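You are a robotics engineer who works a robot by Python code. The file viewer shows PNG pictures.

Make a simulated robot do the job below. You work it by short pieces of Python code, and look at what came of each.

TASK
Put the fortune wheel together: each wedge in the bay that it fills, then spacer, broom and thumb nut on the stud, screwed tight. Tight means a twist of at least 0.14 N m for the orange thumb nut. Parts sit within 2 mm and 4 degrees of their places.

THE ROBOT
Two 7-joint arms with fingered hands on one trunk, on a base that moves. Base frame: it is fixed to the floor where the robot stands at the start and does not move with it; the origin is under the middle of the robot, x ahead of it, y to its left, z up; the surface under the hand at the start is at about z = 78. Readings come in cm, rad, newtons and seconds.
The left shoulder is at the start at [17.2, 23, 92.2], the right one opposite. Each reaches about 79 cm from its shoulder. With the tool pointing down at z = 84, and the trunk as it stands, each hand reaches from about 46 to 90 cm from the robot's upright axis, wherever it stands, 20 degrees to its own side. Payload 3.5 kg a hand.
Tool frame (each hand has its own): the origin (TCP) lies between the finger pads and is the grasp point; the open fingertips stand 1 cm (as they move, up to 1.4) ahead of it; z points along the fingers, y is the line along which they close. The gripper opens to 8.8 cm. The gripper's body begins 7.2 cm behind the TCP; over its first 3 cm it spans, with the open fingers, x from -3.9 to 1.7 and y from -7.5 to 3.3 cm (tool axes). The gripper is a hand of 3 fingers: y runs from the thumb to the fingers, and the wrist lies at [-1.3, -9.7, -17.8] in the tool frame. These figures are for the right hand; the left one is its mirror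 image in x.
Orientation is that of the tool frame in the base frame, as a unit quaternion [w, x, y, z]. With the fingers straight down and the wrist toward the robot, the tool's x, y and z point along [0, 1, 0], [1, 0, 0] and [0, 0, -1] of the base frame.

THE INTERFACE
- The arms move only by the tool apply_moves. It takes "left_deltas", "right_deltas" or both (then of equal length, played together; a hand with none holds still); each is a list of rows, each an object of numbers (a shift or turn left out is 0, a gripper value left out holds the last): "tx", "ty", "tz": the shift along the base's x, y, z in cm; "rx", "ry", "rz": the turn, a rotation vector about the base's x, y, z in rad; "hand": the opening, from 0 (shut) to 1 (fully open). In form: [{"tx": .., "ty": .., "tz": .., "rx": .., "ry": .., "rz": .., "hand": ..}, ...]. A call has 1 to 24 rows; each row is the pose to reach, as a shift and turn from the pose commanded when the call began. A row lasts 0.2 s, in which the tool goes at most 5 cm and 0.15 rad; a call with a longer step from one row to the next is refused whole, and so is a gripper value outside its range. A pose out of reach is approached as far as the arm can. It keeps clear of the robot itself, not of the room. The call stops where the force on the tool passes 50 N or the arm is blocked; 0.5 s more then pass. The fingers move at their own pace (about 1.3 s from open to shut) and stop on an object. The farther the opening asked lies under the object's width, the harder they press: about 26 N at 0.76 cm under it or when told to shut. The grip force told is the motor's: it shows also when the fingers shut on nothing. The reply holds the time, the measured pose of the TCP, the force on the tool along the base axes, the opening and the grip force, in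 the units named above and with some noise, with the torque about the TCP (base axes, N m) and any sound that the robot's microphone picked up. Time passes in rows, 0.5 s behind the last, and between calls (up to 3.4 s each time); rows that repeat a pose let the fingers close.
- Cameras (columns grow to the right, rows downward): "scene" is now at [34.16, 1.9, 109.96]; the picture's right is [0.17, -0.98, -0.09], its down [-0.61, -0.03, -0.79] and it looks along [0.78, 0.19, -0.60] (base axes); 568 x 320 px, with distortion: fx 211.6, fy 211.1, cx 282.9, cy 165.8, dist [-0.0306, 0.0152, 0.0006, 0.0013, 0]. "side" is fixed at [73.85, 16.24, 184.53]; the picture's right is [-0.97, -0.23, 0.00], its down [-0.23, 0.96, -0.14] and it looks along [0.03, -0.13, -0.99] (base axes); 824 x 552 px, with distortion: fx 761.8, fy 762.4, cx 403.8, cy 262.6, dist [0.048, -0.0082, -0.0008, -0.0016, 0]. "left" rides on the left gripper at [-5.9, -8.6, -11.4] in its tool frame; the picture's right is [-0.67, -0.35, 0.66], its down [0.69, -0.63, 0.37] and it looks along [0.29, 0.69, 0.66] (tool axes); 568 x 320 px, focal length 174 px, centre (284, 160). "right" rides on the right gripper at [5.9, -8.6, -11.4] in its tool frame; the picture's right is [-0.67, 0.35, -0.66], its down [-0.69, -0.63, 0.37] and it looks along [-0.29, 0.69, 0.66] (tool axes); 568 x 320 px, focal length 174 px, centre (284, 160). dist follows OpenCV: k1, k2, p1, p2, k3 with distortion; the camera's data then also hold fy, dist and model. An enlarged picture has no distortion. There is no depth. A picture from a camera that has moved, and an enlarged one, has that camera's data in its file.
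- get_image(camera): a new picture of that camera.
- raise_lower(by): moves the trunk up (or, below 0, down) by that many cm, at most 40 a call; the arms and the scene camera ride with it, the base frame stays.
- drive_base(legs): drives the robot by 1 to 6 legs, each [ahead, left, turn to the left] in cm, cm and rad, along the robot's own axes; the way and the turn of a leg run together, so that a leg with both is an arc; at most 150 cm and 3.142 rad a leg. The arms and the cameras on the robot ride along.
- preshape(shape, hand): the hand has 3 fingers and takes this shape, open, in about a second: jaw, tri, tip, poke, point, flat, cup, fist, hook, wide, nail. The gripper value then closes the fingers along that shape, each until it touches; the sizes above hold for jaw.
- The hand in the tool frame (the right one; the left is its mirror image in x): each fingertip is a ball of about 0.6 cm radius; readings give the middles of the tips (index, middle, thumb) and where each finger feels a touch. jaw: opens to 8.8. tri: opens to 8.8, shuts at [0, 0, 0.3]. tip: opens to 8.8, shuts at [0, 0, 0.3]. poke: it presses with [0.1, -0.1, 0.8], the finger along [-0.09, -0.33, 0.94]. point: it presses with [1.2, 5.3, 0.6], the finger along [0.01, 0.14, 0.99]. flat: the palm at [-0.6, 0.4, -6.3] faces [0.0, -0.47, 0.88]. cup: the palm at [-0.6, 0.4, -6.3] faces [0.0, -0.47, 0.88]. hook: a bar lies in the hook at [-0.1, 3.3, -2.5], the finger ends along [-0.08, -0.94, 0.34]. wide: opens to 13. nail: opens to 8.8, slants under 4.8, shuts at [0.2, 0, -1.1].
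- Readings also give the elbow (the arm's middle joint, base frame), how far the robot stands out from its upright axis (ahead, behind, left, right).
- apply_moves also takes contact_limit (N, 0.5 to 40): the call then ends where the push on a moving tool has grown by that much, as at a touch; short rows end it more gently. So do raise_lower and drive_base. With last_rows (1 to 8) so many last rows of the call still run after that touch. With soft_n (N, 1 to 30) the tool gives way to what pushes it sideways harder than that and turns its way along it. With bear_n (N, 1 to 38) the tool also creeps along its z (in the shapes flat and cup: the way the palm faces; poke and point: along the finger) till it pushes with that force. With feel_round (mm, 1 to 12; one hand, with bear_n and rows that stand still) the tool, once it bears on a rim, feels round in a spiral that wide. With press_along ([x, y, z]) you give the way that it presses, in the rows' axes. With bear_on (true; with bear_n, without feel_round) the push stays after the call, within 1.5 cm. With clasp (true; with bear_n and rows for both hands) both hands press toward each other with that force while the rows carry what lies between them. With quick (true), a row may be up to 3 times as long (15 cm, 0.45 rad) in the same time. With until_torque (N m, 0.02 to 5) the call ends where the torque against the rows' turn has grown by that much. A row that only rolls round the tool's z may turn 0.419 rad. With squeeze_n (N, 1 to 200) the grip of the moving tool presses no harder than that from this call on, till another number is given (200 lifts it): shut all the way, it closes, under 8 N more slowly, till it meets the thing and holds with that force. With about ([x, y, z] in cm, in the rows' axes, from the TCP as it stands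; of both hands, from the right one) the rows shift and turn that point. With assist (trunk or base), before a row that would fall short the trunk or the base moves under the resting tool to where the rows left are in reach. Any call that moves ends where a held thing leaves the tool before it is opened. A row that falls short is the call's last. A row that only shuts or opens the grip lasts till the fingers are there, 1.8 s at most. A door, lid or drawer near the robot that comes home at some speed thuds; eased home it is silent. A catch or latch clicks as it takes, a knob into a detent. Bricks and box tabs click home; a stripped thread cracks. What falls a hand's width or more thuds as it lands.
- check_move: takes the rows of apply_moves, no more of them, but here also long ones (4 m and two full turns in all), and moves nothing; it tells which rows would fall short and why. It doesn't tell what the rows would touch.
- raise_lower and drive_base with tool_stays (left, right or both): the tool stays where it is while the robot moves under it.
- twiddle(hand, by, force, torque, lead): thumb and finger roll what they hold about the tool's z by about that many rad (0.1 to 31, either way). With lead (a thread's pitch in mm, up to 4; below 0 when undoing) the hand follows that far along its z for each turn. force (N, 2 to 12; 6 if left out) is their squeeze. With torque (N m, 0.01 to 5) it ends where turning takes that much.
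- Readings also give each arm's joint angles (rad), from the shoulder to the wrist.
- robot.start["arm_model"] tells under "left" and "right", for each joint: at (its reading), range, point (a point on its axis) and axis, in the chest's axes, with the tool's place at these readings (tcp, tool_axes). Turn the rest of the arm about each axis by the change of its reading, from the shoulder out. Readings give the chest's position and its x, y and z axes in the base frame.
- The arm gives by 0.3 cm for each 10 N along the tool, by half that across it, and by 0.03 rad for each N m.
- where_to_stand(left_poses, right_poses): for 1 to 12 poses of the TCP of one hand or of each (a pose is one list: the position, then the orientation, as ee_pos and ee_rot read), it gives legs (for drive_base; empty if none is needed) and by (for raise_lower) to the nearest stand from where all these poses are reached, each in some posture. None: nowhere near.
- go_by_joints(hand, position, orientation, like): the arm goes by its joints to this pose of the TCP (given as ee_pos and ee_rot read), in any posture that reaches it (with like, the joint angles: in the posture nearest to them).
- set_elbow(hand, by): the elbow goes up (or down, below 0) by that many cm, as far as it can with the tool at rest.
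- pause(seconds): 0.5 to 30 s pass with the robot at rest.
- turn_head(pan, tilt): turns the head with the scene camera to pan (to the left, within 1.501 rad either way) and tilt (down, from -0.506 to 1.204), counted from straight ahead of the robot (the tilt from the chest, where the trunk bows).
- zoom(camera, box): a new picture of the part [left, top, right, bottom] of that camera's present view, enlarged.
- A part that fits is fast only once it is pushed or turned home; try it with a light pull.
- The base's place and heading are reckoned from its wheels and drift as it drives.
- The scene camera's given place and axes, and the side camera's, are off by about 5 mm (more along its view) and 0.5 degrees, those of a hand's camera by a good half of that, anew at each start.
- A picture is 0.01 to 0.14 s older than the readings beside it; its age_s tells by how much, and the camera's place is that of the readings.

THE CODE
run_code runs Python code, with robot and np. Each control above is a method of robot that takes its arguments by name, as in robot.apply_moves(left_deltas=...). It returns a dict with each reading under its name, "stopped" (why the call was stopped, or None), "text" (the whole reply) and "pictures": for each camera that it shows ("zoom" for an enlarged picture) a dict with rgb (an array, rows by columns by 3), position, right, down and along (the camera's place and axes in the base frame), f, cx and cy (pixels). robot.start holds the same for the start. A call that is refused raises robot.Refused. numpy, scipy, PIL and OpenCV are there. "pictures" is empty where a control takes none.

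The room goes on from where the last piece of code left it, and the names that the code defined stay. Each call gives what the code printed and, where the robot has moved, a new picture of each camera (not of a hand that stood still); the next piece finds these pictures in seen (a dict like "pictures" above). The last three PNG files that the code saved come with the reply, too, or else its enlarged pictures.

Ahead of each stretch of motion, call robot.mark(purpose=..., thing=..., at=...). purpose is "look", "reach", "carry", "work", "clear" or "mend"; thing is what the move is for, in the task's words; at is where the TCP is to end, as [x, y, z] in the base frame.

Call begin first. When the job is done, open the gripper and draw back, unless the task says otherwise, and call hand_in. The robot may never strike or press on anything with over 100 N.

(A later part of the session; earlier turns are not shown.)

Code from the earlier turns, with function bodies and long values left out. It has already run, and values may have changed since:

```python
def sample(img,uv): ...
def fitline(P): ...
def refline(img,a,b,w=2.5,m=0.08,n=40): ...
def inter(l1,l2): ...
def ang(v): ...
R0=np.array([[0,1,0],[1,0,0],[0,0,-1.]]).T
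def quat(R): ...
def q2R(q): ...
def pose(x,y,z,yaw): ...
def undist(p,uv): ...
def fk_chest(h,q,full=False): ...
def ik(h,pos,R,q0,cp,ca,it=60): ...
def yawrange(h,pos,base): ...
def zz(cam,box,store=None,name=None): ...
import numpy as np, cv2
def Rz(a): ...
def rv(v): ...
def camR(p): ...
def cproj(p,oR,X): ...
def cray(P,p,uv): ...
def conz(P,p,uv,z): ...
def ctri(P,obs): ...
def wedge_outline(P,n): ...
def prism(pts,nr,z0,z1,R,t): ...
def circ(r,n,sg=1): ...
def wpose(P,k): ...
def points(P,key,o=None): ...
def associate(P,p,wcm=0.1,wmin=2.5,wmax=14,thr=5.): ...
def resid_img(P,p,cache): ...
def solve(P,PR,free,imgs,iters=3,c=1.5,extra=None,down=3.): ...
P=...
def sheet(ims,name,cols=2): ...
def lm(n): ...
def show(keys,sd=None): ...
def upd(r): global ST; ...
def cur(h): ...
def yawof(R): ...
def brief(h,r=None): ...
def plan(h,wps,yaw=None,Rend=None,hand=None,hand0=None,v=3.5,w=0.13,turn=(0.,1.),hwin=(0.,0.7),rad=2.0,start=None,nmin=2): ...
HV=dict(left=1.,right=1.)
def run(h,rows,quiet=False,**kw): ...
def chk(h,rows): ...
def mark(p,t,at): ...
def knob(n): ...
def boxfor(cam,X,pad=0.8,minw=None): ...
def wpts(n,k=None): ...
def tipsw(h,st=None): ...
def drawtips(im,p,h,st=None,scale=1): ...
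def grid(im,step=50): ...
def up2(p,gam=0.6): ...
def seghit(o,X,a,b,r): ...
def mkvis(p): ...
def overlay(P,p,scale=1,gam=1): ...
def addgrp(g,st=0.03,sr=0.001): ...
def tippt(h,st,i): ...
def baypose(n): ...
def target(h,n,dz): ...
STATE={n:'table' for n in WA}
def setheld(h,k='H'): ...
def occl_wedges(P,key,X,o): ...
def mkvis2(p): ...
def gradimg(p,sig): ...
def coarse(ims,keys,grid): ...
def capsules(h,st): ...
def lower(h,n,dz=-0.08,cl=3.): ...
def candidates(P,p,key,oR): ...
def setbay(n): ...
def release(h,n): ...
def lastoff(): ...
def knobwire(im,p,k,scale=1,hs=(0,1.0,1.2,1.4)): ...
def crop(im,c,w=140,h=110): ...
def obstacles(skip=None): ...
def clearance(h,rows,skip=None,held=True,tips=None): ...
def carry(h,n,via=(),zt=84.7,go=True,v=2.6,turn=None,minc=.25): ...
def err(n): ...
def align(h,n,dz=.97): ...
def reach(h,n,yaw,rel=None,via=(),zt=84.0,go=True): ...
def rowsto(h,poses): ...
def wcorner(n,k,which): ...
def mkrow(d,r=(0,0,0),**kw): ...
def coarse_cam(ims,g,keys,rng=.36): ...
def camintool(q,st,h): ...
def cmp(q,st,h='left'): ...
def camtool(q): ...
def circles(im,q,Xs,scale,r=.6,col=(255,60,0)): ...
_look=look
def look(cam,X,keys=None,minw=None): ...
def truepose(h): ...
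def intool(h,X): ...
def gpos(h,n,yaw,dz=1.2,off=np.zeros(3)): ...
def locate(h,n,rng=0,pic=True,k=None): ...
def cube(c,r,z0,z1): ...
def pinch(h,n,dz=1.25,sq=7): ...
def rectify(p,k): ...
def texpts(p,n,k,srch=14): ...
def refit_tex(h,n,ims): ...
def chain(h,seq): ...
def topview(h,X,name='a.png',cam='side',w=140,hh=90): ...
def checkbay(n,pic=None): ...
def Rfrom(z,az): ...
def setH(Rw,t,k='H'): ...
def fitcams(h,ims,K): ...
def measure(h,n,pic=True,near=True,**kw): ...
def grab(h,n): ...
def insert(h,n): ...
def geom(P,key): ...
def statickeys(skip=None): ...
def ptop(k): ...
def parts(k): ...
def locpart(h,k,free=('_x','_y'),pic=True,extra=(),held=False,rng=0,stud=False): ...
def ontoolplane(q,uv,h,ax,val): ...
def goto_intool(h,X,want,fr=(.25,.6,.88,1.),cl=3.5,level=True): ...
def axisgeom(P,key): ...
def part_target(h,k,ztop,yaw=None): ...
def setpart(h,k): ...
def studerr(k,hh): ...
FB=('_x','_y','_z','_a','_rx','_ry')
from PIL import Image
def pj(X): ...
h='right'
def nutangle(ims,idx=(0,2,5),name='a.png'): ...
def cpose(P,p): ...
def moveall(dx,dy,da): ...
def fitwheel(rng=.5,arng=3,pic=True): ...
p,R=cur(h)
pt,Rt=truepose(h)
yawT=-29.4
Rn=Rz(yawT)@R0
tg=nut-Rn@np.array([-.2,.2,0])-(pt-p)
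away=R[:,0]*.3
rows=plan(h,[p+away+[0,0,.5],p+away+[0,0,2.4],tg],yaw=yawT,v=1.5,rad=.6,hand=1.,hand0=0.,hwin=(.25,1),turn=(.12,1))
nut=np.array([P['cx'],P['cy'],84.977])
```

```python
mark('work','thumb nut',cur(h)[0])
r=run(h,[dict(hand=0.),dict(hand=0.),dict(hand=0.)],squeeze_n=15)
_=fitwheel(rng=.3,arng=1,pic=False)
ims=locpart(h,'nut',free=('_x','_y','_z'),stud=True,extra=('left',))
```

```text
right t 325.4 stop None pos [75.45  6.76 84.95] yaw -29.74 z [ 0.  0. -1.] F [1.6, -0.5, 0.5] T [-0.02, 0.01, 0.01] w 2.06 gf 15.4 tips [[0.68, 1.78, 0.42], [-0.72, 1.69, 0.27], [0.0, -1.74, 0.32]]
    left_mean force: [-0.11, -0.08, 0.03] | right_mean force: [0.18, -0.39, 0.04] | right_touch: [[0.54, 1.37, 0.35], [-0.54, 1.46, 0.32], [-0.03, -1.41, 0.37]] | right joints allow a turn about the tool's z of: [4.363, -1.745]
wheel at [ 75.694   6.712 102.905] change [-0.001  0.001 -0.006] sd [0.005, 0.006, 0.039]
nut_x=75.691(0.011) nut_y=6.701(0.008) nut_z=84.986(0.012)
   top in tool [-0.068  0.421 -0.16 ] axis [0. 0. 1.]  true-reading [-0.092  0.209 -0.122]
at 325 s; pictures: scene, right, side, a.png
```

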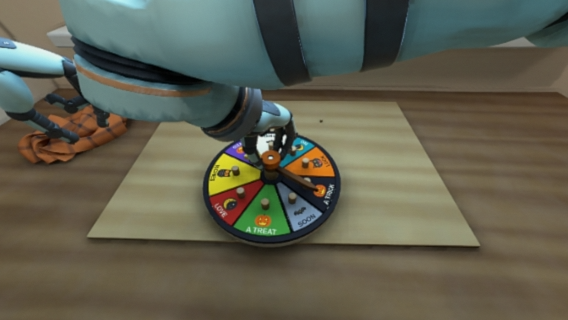

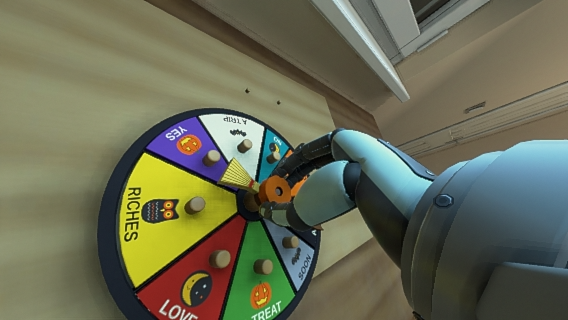

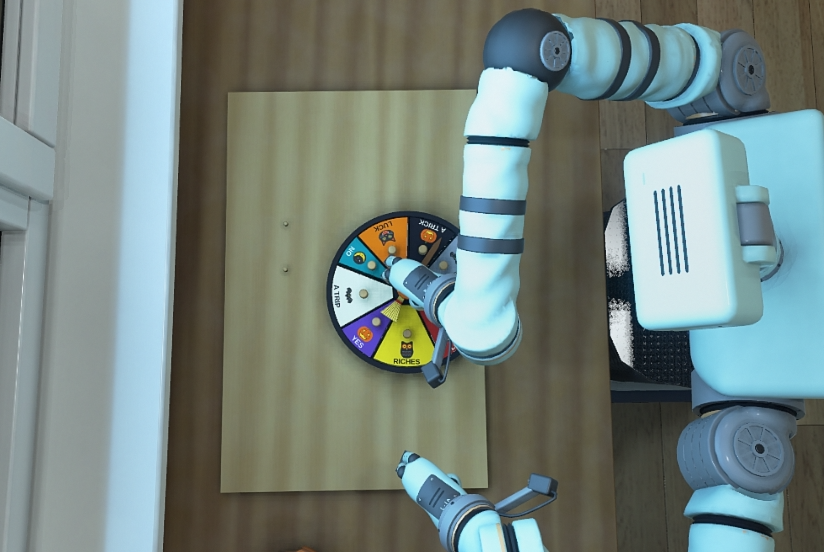

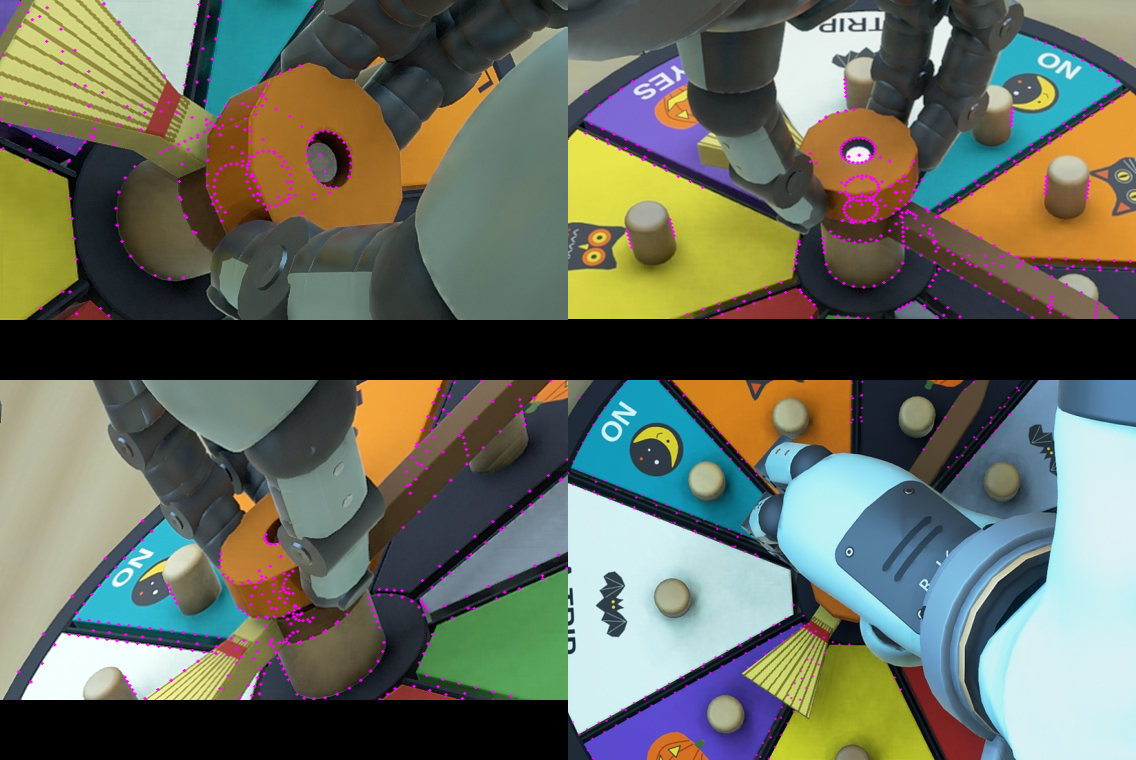

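```python
p,R=cur(h)
ab=[float(x) for x in R@np.array([0,.03,0.])]
rows=[mkrow([0,0,0],[0,0,-.033*(i+1)]) for i in range(6)]
r=run(h,rows,until_torque=0.2,about=ab)
_=fitwheel(rng=.3,arng=3,pic=False)
ims=locpart(h,'nut',free=('_x','_y','_z'),stud=True,extra=('left',))
nutangle(ims,name='b.png')
```

```text
right t 327.3 stop None pos [75.47  6.79 85.05] yaw -40.71 z [ 0.004  0.002 -1.   ] F [2.8, 1.1, -0.7] T [-0.02, 0.01, 0.13] w 1.98 gf 15.4 tips [[0.68, 1.61, 0.29], [-0.73, 1.71, 0.35], [-0.08, -1.69, 0.33]]
    right_touch: [[0.41, 1.31, 0.29], [-0.73, 1.41, 0.39], [-0.21, -1.27, 0.41]] | right joints allow a turn about the tool's z of: [4.189, -1.92]
wheel at [ 75.657   6.696 102.809] change [-0.037 -0.016 -0.097] sd [0.005, 0.007, 0.041]
nut_x=75.654(0.011) nut_y=6.683(0.008) nut_z=84.983(0.011)
   top in tool [-0.224  0.4   -0.141] axis [0. 0. 1.]  true-reading [ 0.025  0.325 -0.205]
flats (deg, cost, worst, n): [(np.float64(0.5), np.float64(0.6), np.float64(1.55), 242), (np.float64(29.75), np.float64(0.96), np.float64(1.76), 317), (np.float64(14.5), np.float64(1.15), np.float64(1.29), 168)]
at 327 s; pictures: scene, right, side, a.png, b.png
```

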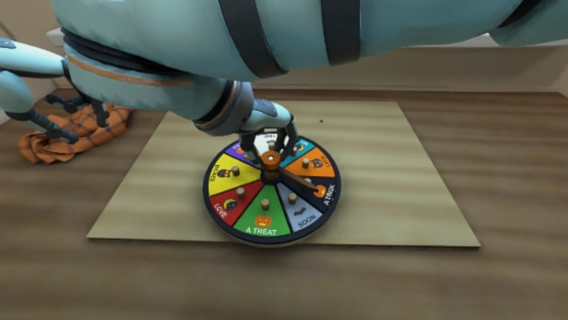

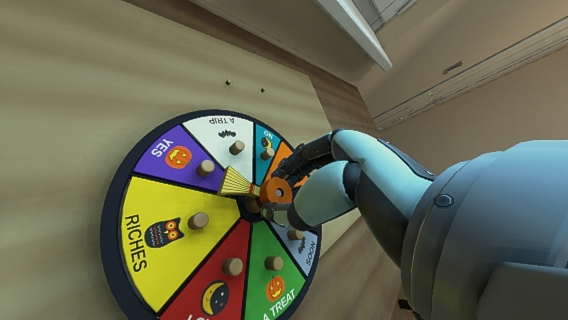

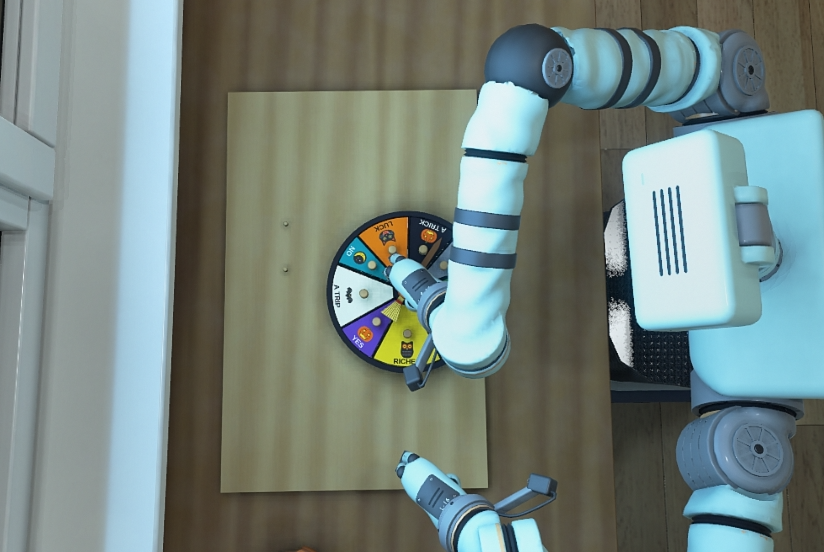

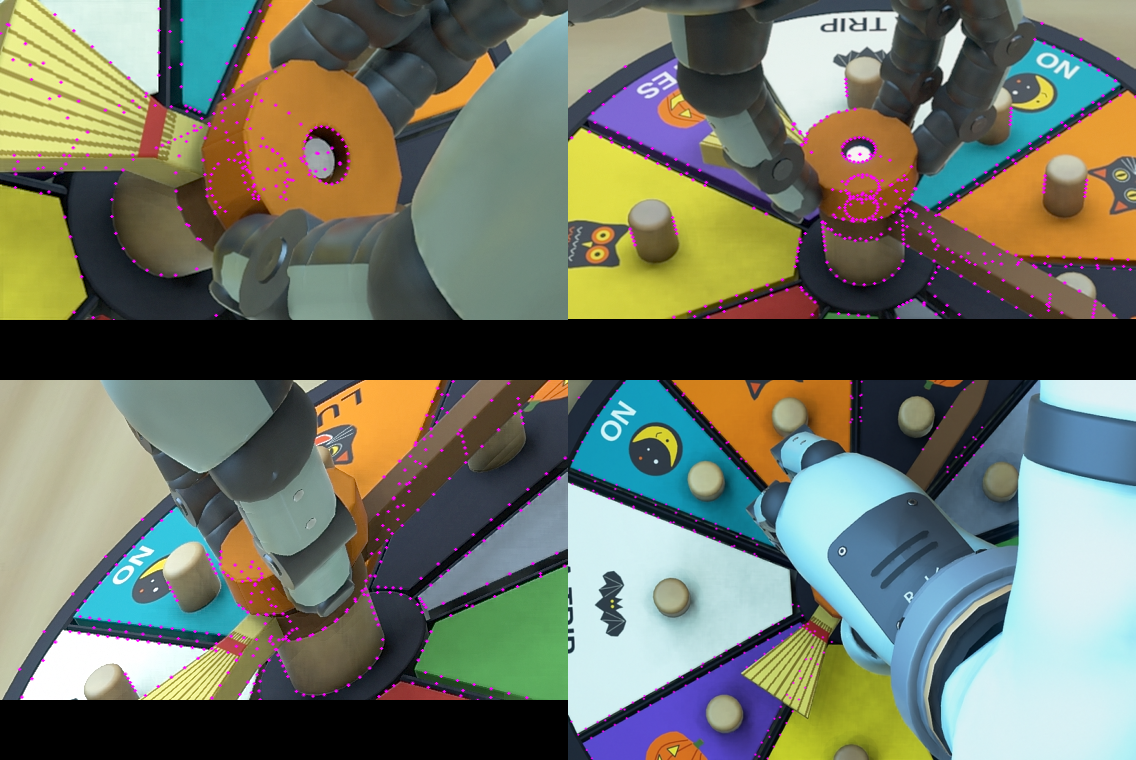

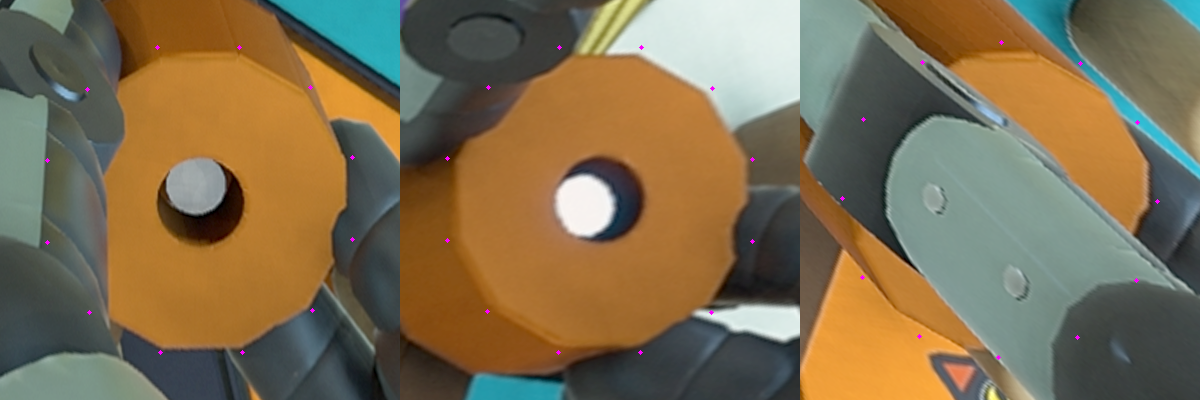

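```python
p,R=cur(h)
ab=[float(x) for x in R@np.array([-.1,.7,0.])]
rows=[mkrow([0,0,0],[0,0,-.03*(i+1)]) for i in range(4)]
r=run(h,rows,until_torque=0.09,about=ab)
_=fitwheel(rng=.3,arng=3,pic=False)
ims=locpart(h,'nut',free=('_x','_y','_z'),stud=True,extra=('left',))
nutangle(ims,name='b.png')
```

```text
right t 329.0 stop None pos [75.57  6.94 84.96] yaw -47.65 z [-0.001  0.002 -1.   ] F [5.1, 0.8, 0.0] T [-0.03, -0.08, 0.2] w 2.01 gf 14.8 tips [[0.7, 1.56, 0.24], [-0.73, 1.8, 0.39], [0.09, -1.6, 0.21]]
    right_touch: [[0.42, 1.22, 0.25], [-0.72, 1.53, 0.39], [-0.09, -1.27, 0.19]] | right joints allow a turn about the tool's z of: [4.014, -2.094]
wheel at [ 75.631   6.684 102.734] change [-0.026 -0.012 -0.075] sd [0.006, 0.007, 0.043]
nut_x=75.621(0.011) nut_y=6.667(0.009) nut_z=84.985(0.012)
   top in tool [-0.361  0.394 -0.154] axis [0. 0. 1.]  true-reading [ 0.05   0.262 -0.126]
flats (deg, cost, worst, n): [(np.float64(0.75), np.float64(0.64), np.float64(1.61), 218), (np.float64(0.25), np.float64(1.0), np.float64(1.69), 319), (np.float64(1.75), np.float64(1.03), np.float64(1.83), 158)]
at 329 s; pictures: scene, right, side, a.png, b.png
```

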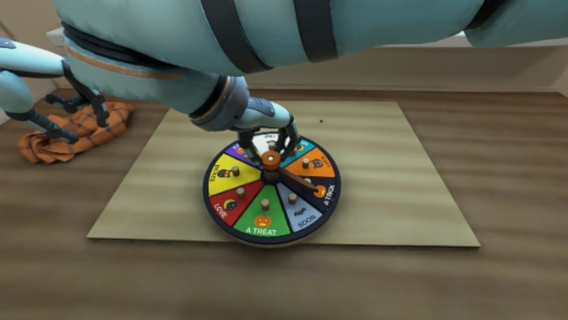

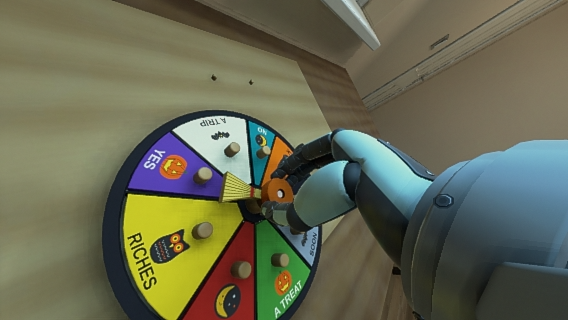

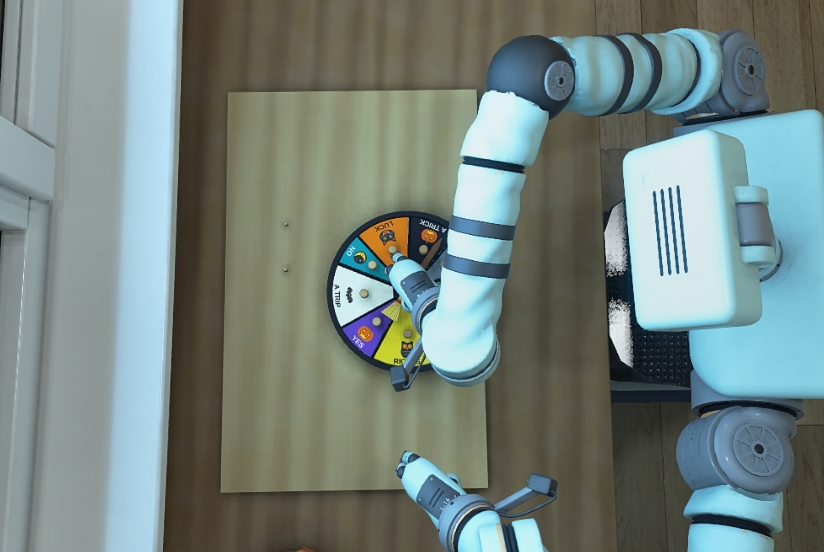

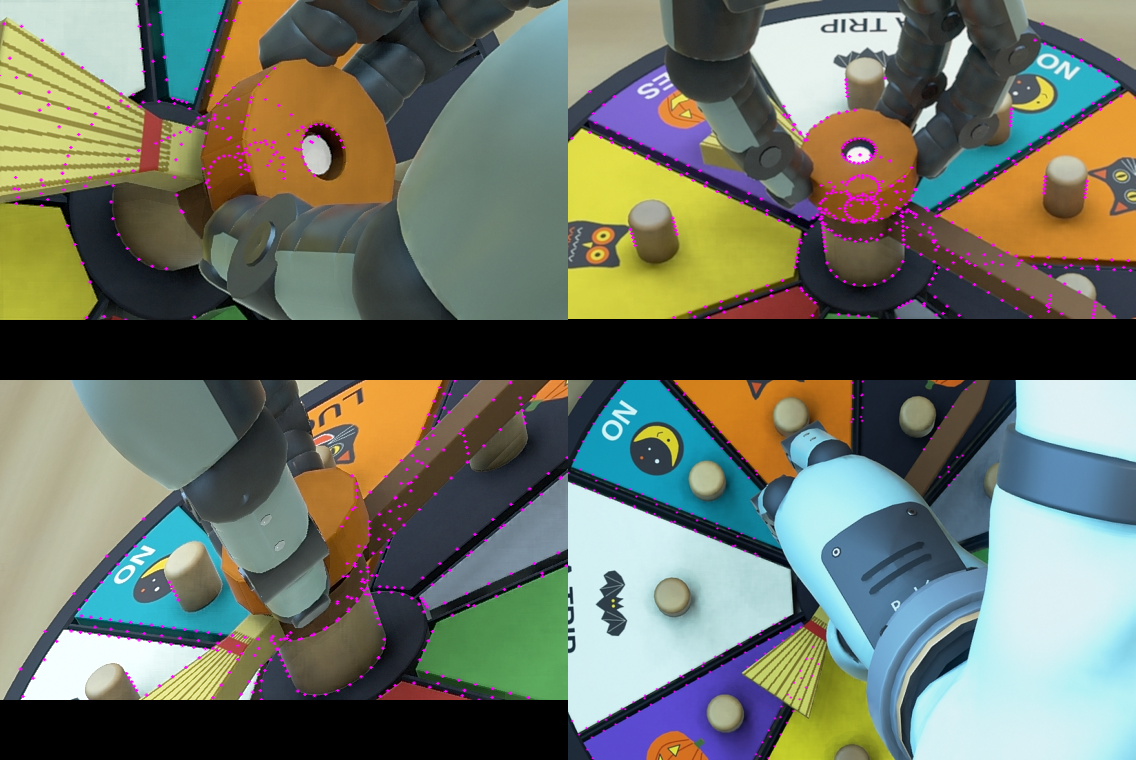

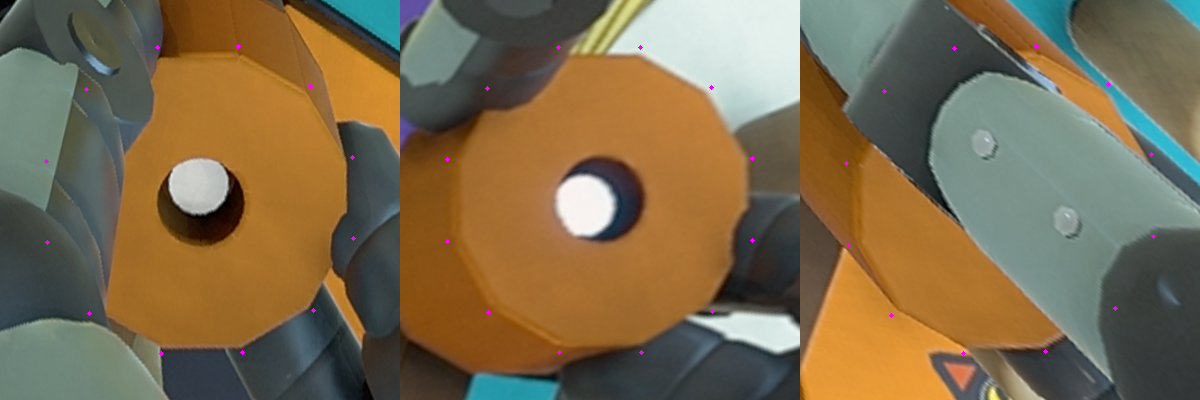

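```python
Ts=[];Fs=[]
for i in range(10):
    q=robot.get_image(camera='side')
    if 'right_wrist_torque' in q: Ts.append(q['right_wrist_torque']);Fs.append(q['right_wrist_force'])
print(q['text'][:200]); print(np.array(Ts)[:,2] if Ts else q.keys())
if Ts:
    T=np.mean(Ts,0);F=np.mean(Fs,0);p,R=cur(h);rv_=R@np.array([-.3,-.03,0])/100
    print(T,F,'about stud',T[2]-np.cross(rv_,F)[2])
```

```text
taken
dict_keys(['stopped', 'text', 'taken', 'pictures'])
at 329 s; pictures: none, as the robot has not moved
```

```python
r=upd(robot.pause(seconds=0.5));brief(h)
T=np.array(r['right_wrist_torque']);F=np.array(r.get('right_mean force',r['right_wrist_force']));p,R=cur(h);rv_=R@np.array([-.3,-.03,0])/100
print('about stud',T[2]-np.cross(rv_,F)[2]); print([l for l in r['text'].split('\n') if 'sound' in l or 'mean' in l])
```

```text
right t 329.5 stop None pos [75.58  6.95 84.95] yaw -47.44 z [ 0.  0. -1.] F [4.7, 0.7, 0.0] T [-0.03, -0.03, 0.19] w 2.01 gf 14.7 tips [[0.7, 1.56, 0.24], [-0.79, 1.9, 0.4], [0.09, -1.6, 0.21]]
    left_mean force: [-0.01, -0.24, -0.09] | right_mean force: [3.74, 1.46, -0.06] | right_touch: [[0.45, 1.35, 0.31], [-0.72, 1.49, 0.36], [-0.1, -1.3, 0.23]]
about stud 0.18676000330470124
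['left_mean force: [-0.01, -0.24, -0.09]', 'right_mean force: [3.74, 1.46, -0.06]']
at 329 s; pictures: scene, side
```

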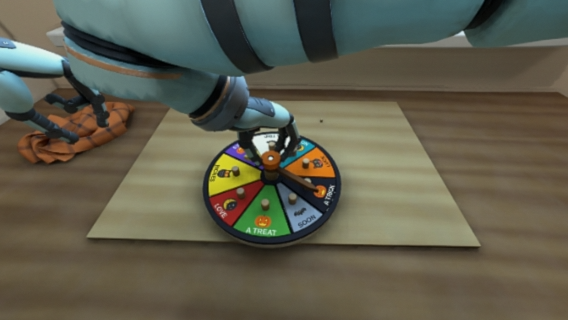

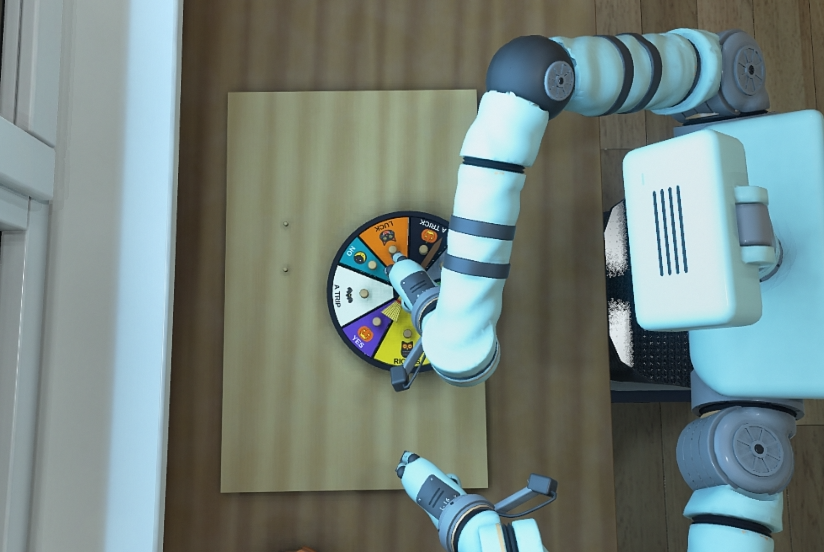

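```python
p,R=cur(h)
end=np.array([74.,-15.,95.])
rows=[dict(hand=.55)]+plan(h,[p+[0,0,2.5],p+[0,-1,8.],end],yaw=-20,v=3.2,rad=3,turn=(.15,1))
txt=robot.check_move(right_deltas=rows)['text'].split('\n')[0];print(len(rows),txt);print(rows[1:4])
if txt.startswith('every'):
    mark('clear','thumb nut',end)
    r=run(h,rows)
    _=fitwheel(rng=.3,arng=2)
```

```text
12 every row is in reach
[{'tx': 0.0, 'ty': -0.0028, 'tz': 1.3692, 'rx': 0.0, 'ry': 0.0, 'rz': 0.0}, {'tx': 0.0, 'ty': -0.3011, 'tz': 4.0893, 'rx': 0.0, 'ry': 0.0, 'rz': 0.0}, {'tx': -0.0302, 'ty': -1.1991, 'tz': 6.9289, 'rx': 0.0, 'ry': 0.0, 'rz': 0.0566}]
right t 333.8 stop None pos [ 73.86 -15.13  95.11] yaw -20.36 z [ 0.     0.003 -1.   ] F [1.0, 0.0, -0.6] T [0.01, 0.0, -0.01] w 4.78 gf 0.0 tips [[0.72, 3.05, 0.27], [-0.78, 3.03, 0.39], [-0.05, -3.03, 0.25]]
    right joints allow a turn about the tool's z of: [4.712, -1.047]
wheel at [ 75.63    6.684 102.715] change [-0.002 -0.    -0.019] sd [0.004, 0.004, 0.028]
at 334 s; pictures: scene, right, side, b.png
```

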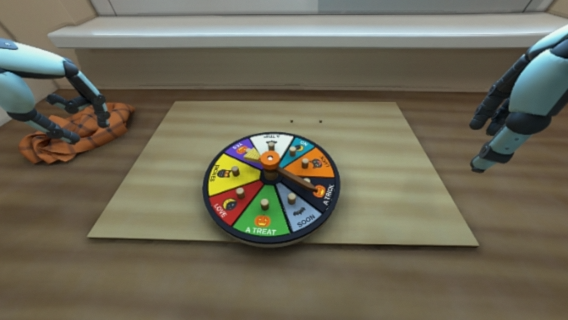

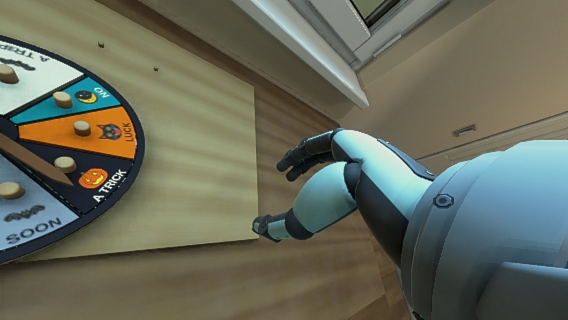

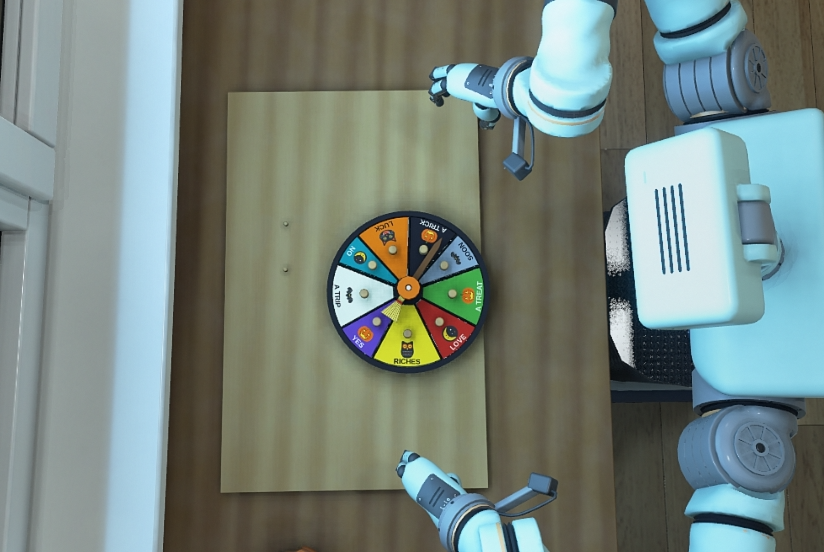

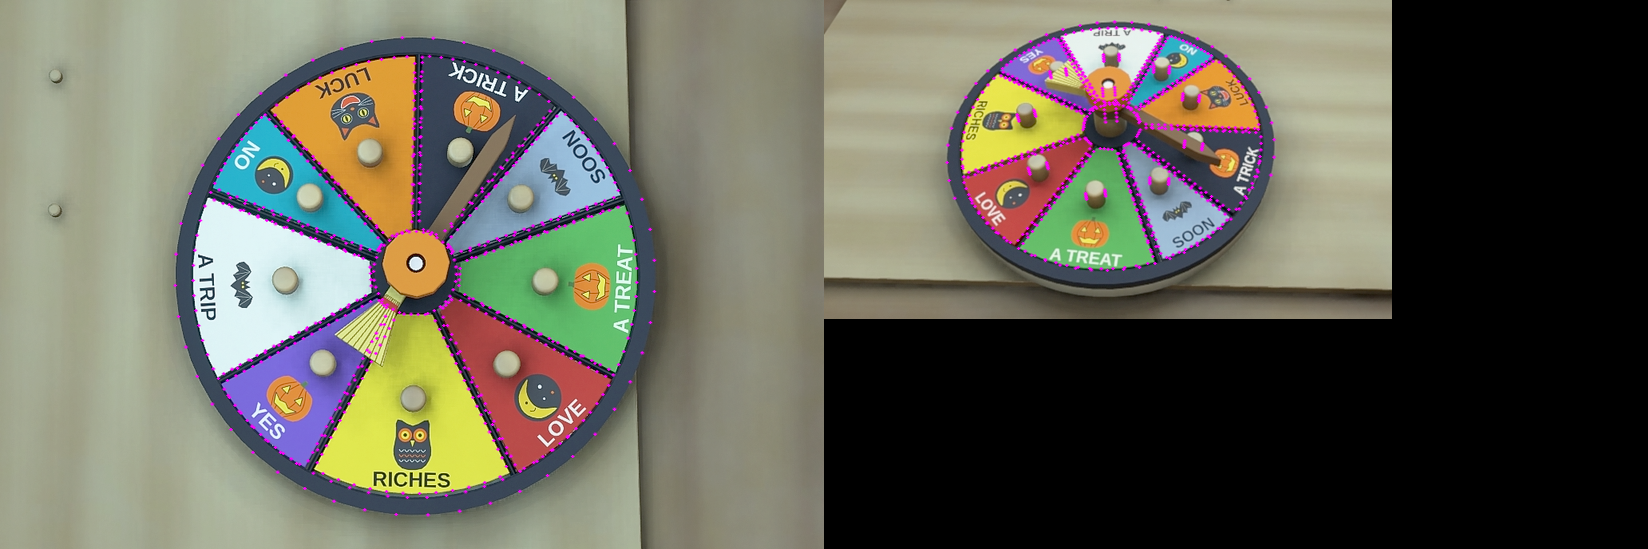

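```python
for n in STATE: checkbay(n)
ims=locpart('left','br',free=FB,stud=True,pic=False)
ims=locpart('left','sp',free=('_x','_y','_z'),stud=True,pic=False)
ims=locpart('left','nut',free=FB,stud=True,pic=False)
print('stud',P['cx'],P['cy']); nutangle(ims,idx=(0,2),name='c.png')
X=np.array([[P['cx']+a,P['cy']+b,z] for a in(-1.3,1.3) for b in(-1.3,1.3) for z in(81.,85.)])
rim=points(P,('rim_out',))
pics=[_look('left',X),_look('scene',X),_look('left',rim),_look('scene',rim)]
sheet([cv2.resize((255*(p_['rgb']/255.)**.7).astype(np.uint8),None,fx=1.5,fy=1.5,interpolation=cv2.INTER_CUBIC) for p_ in pics],'a.png',2)
Image.fromarray(_look('side',rim)['rgb']).save('b.png')
```

```text
soon in bay: radial -0.015 tang 0.024 dz 0.025 ang -0.00 roll 0.26 pitch 0.14 sd [0.004 0.004 0.015 0.091 0.007 0.007] [9, 9, 9]
luck in bay: radial -0.040 tang 0.006 dz 0.015 ang -0.08 roll 0.17 pitch 0.07 sd [0.005 0.004 0.012 0.098 0.004 0.004] [9, 9, 8]
treat in bay: radial 0.051 tang -0.065 dz 0.036 ang -0.05 roll 0.06 pitch 0.01 sd [0.003 0.005 0.014 0.085 0.006 0.004] [9, 9, 8]
love in bay: radial 0.065 tang 0.006 dz 0.031 ang -0.25 roll -0.16 pitch -0.11 sd [0.004 0.005 0.013 0.1   0.005 0.004] [9, 9, 9]
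yes in bay: radial 0.059 tang -0.043 dz 0.016 ang -0.07 roll -0.18 pitch -0.05 sd [0.009 0.009 0.02  0.155 0.006 0.007] [0, 0, 0]
trip in bay: radial 0.060 tang 0.048 dz -0.006 ang -0.03 roll 0.19 pitch -0.23 sd [0.01  0.007 0.028 0.148 0.006 0.008] [0, 0, 0]
no in bay: radial -0.003 tang -0.048 dz 0.006 ang 0.03 roll 0.53 pitch -0.24 sd [0.011 0.006 0.018 0.146 0.009 0.006] [0, 0, 0]
riches in bay: radial -0.083 tang 0.007 dz 0.026 ang -0.09 roll -0.06 pitch -0.05 sd [0.008 0.007 0.015 0.145 0.005 0.004] [0, 0, 0]
trick in bay: radial -0.014 tang 0.026 dz 0.041 ang -0.12 roll -0.14 pitch 0.31 sd [0.006 0.004 0.016 0.111 0.005 0.005] [6, 9, 6]
br_x=75.666(0.009) br_y=6.679(0.009) br_z=83.500(0.011) br_a=-110.042(0.106) br_rx=-0.002(0.004) br_ry=-0.002(0.009)
   top in tool [-17.932  13.844   8.475] axis [-0.002  0.002  1.   ]  true-reading [ 0.083  0.103 -0.11 ]
sp_x=75.613(0.011) sp_y=6.740(0.008) sp_z=82.685(0.015)
   top in tool [-17.887  13.771   9.29 ] axis [0. 0. 1.]  true-reading [ 0.076  0.1   -0.113]
nut_x=75.614(0.007) nut_y=6.685(0.006) nut_z=84.991(0.009) nut_a=30.497(1.332) nut_rx=-0.006(0.007) nut_ry=-0.010(0.007)
   top in tool [-17.952  13.791   6.981] axis [-0.01   0.006  1.   ]  true-reading [ 0.078  0.108 -0.131]
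stud 75.62967825600889 6.683924968636543
flats (deg, cost, worst, n): [(np.float64(0.25), np.float64(0.53), np.float64(1.59), 345), (np.float64(0.5), np.float64(0.31), np.float64(1.59), 351)]
at 334 s; pictures: c.png, a.png, b.png
```

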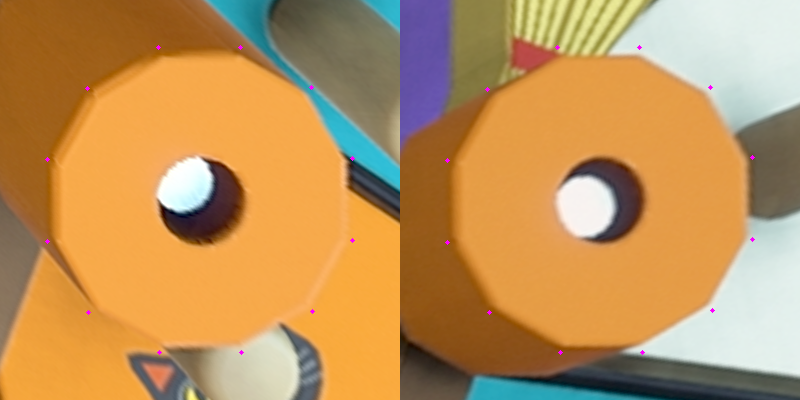

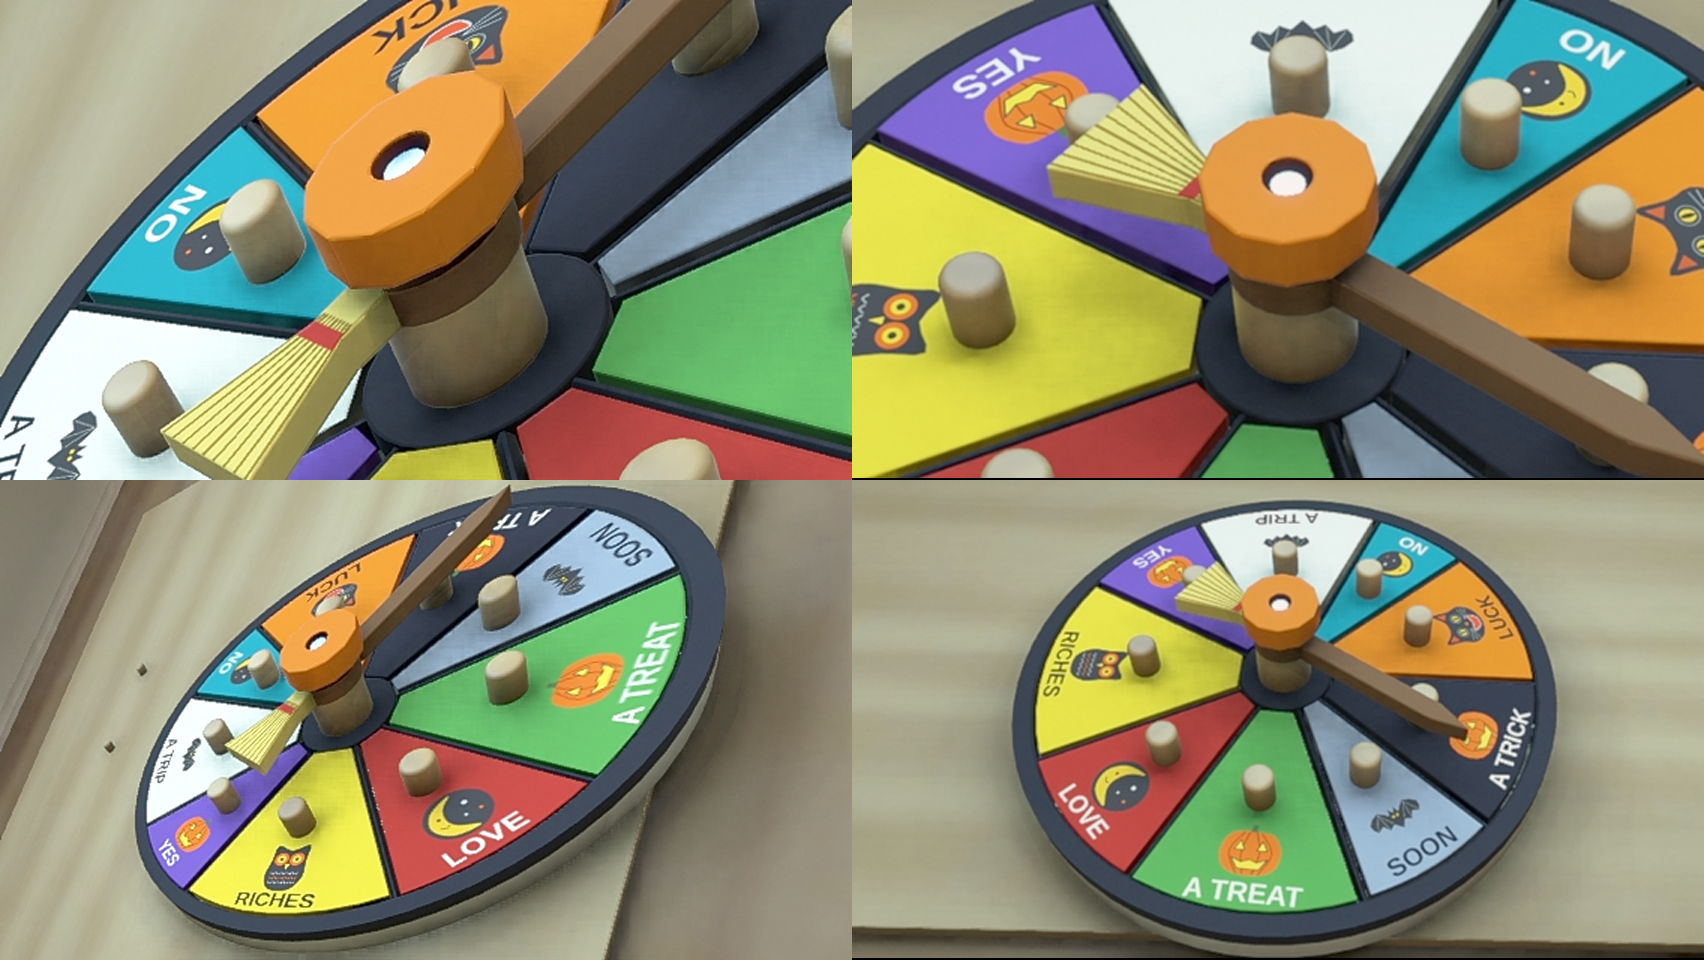

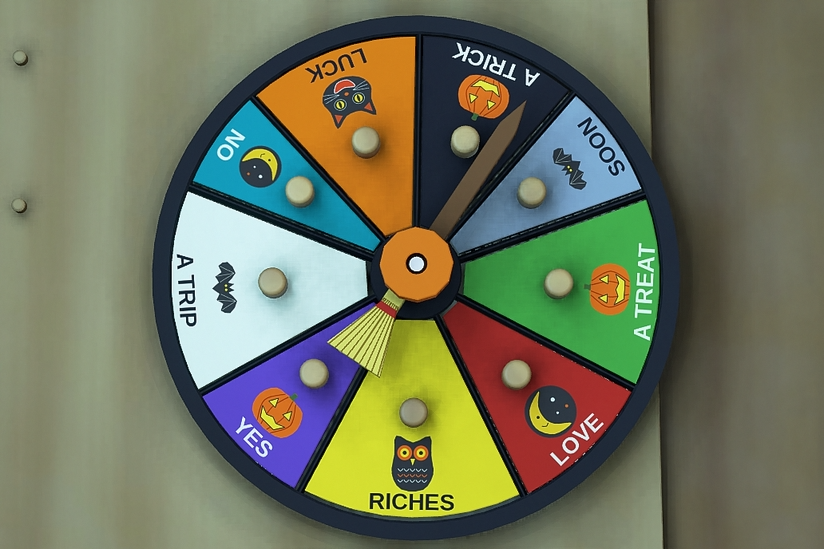

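Request:
hand_in()

```text
Handed in.
```

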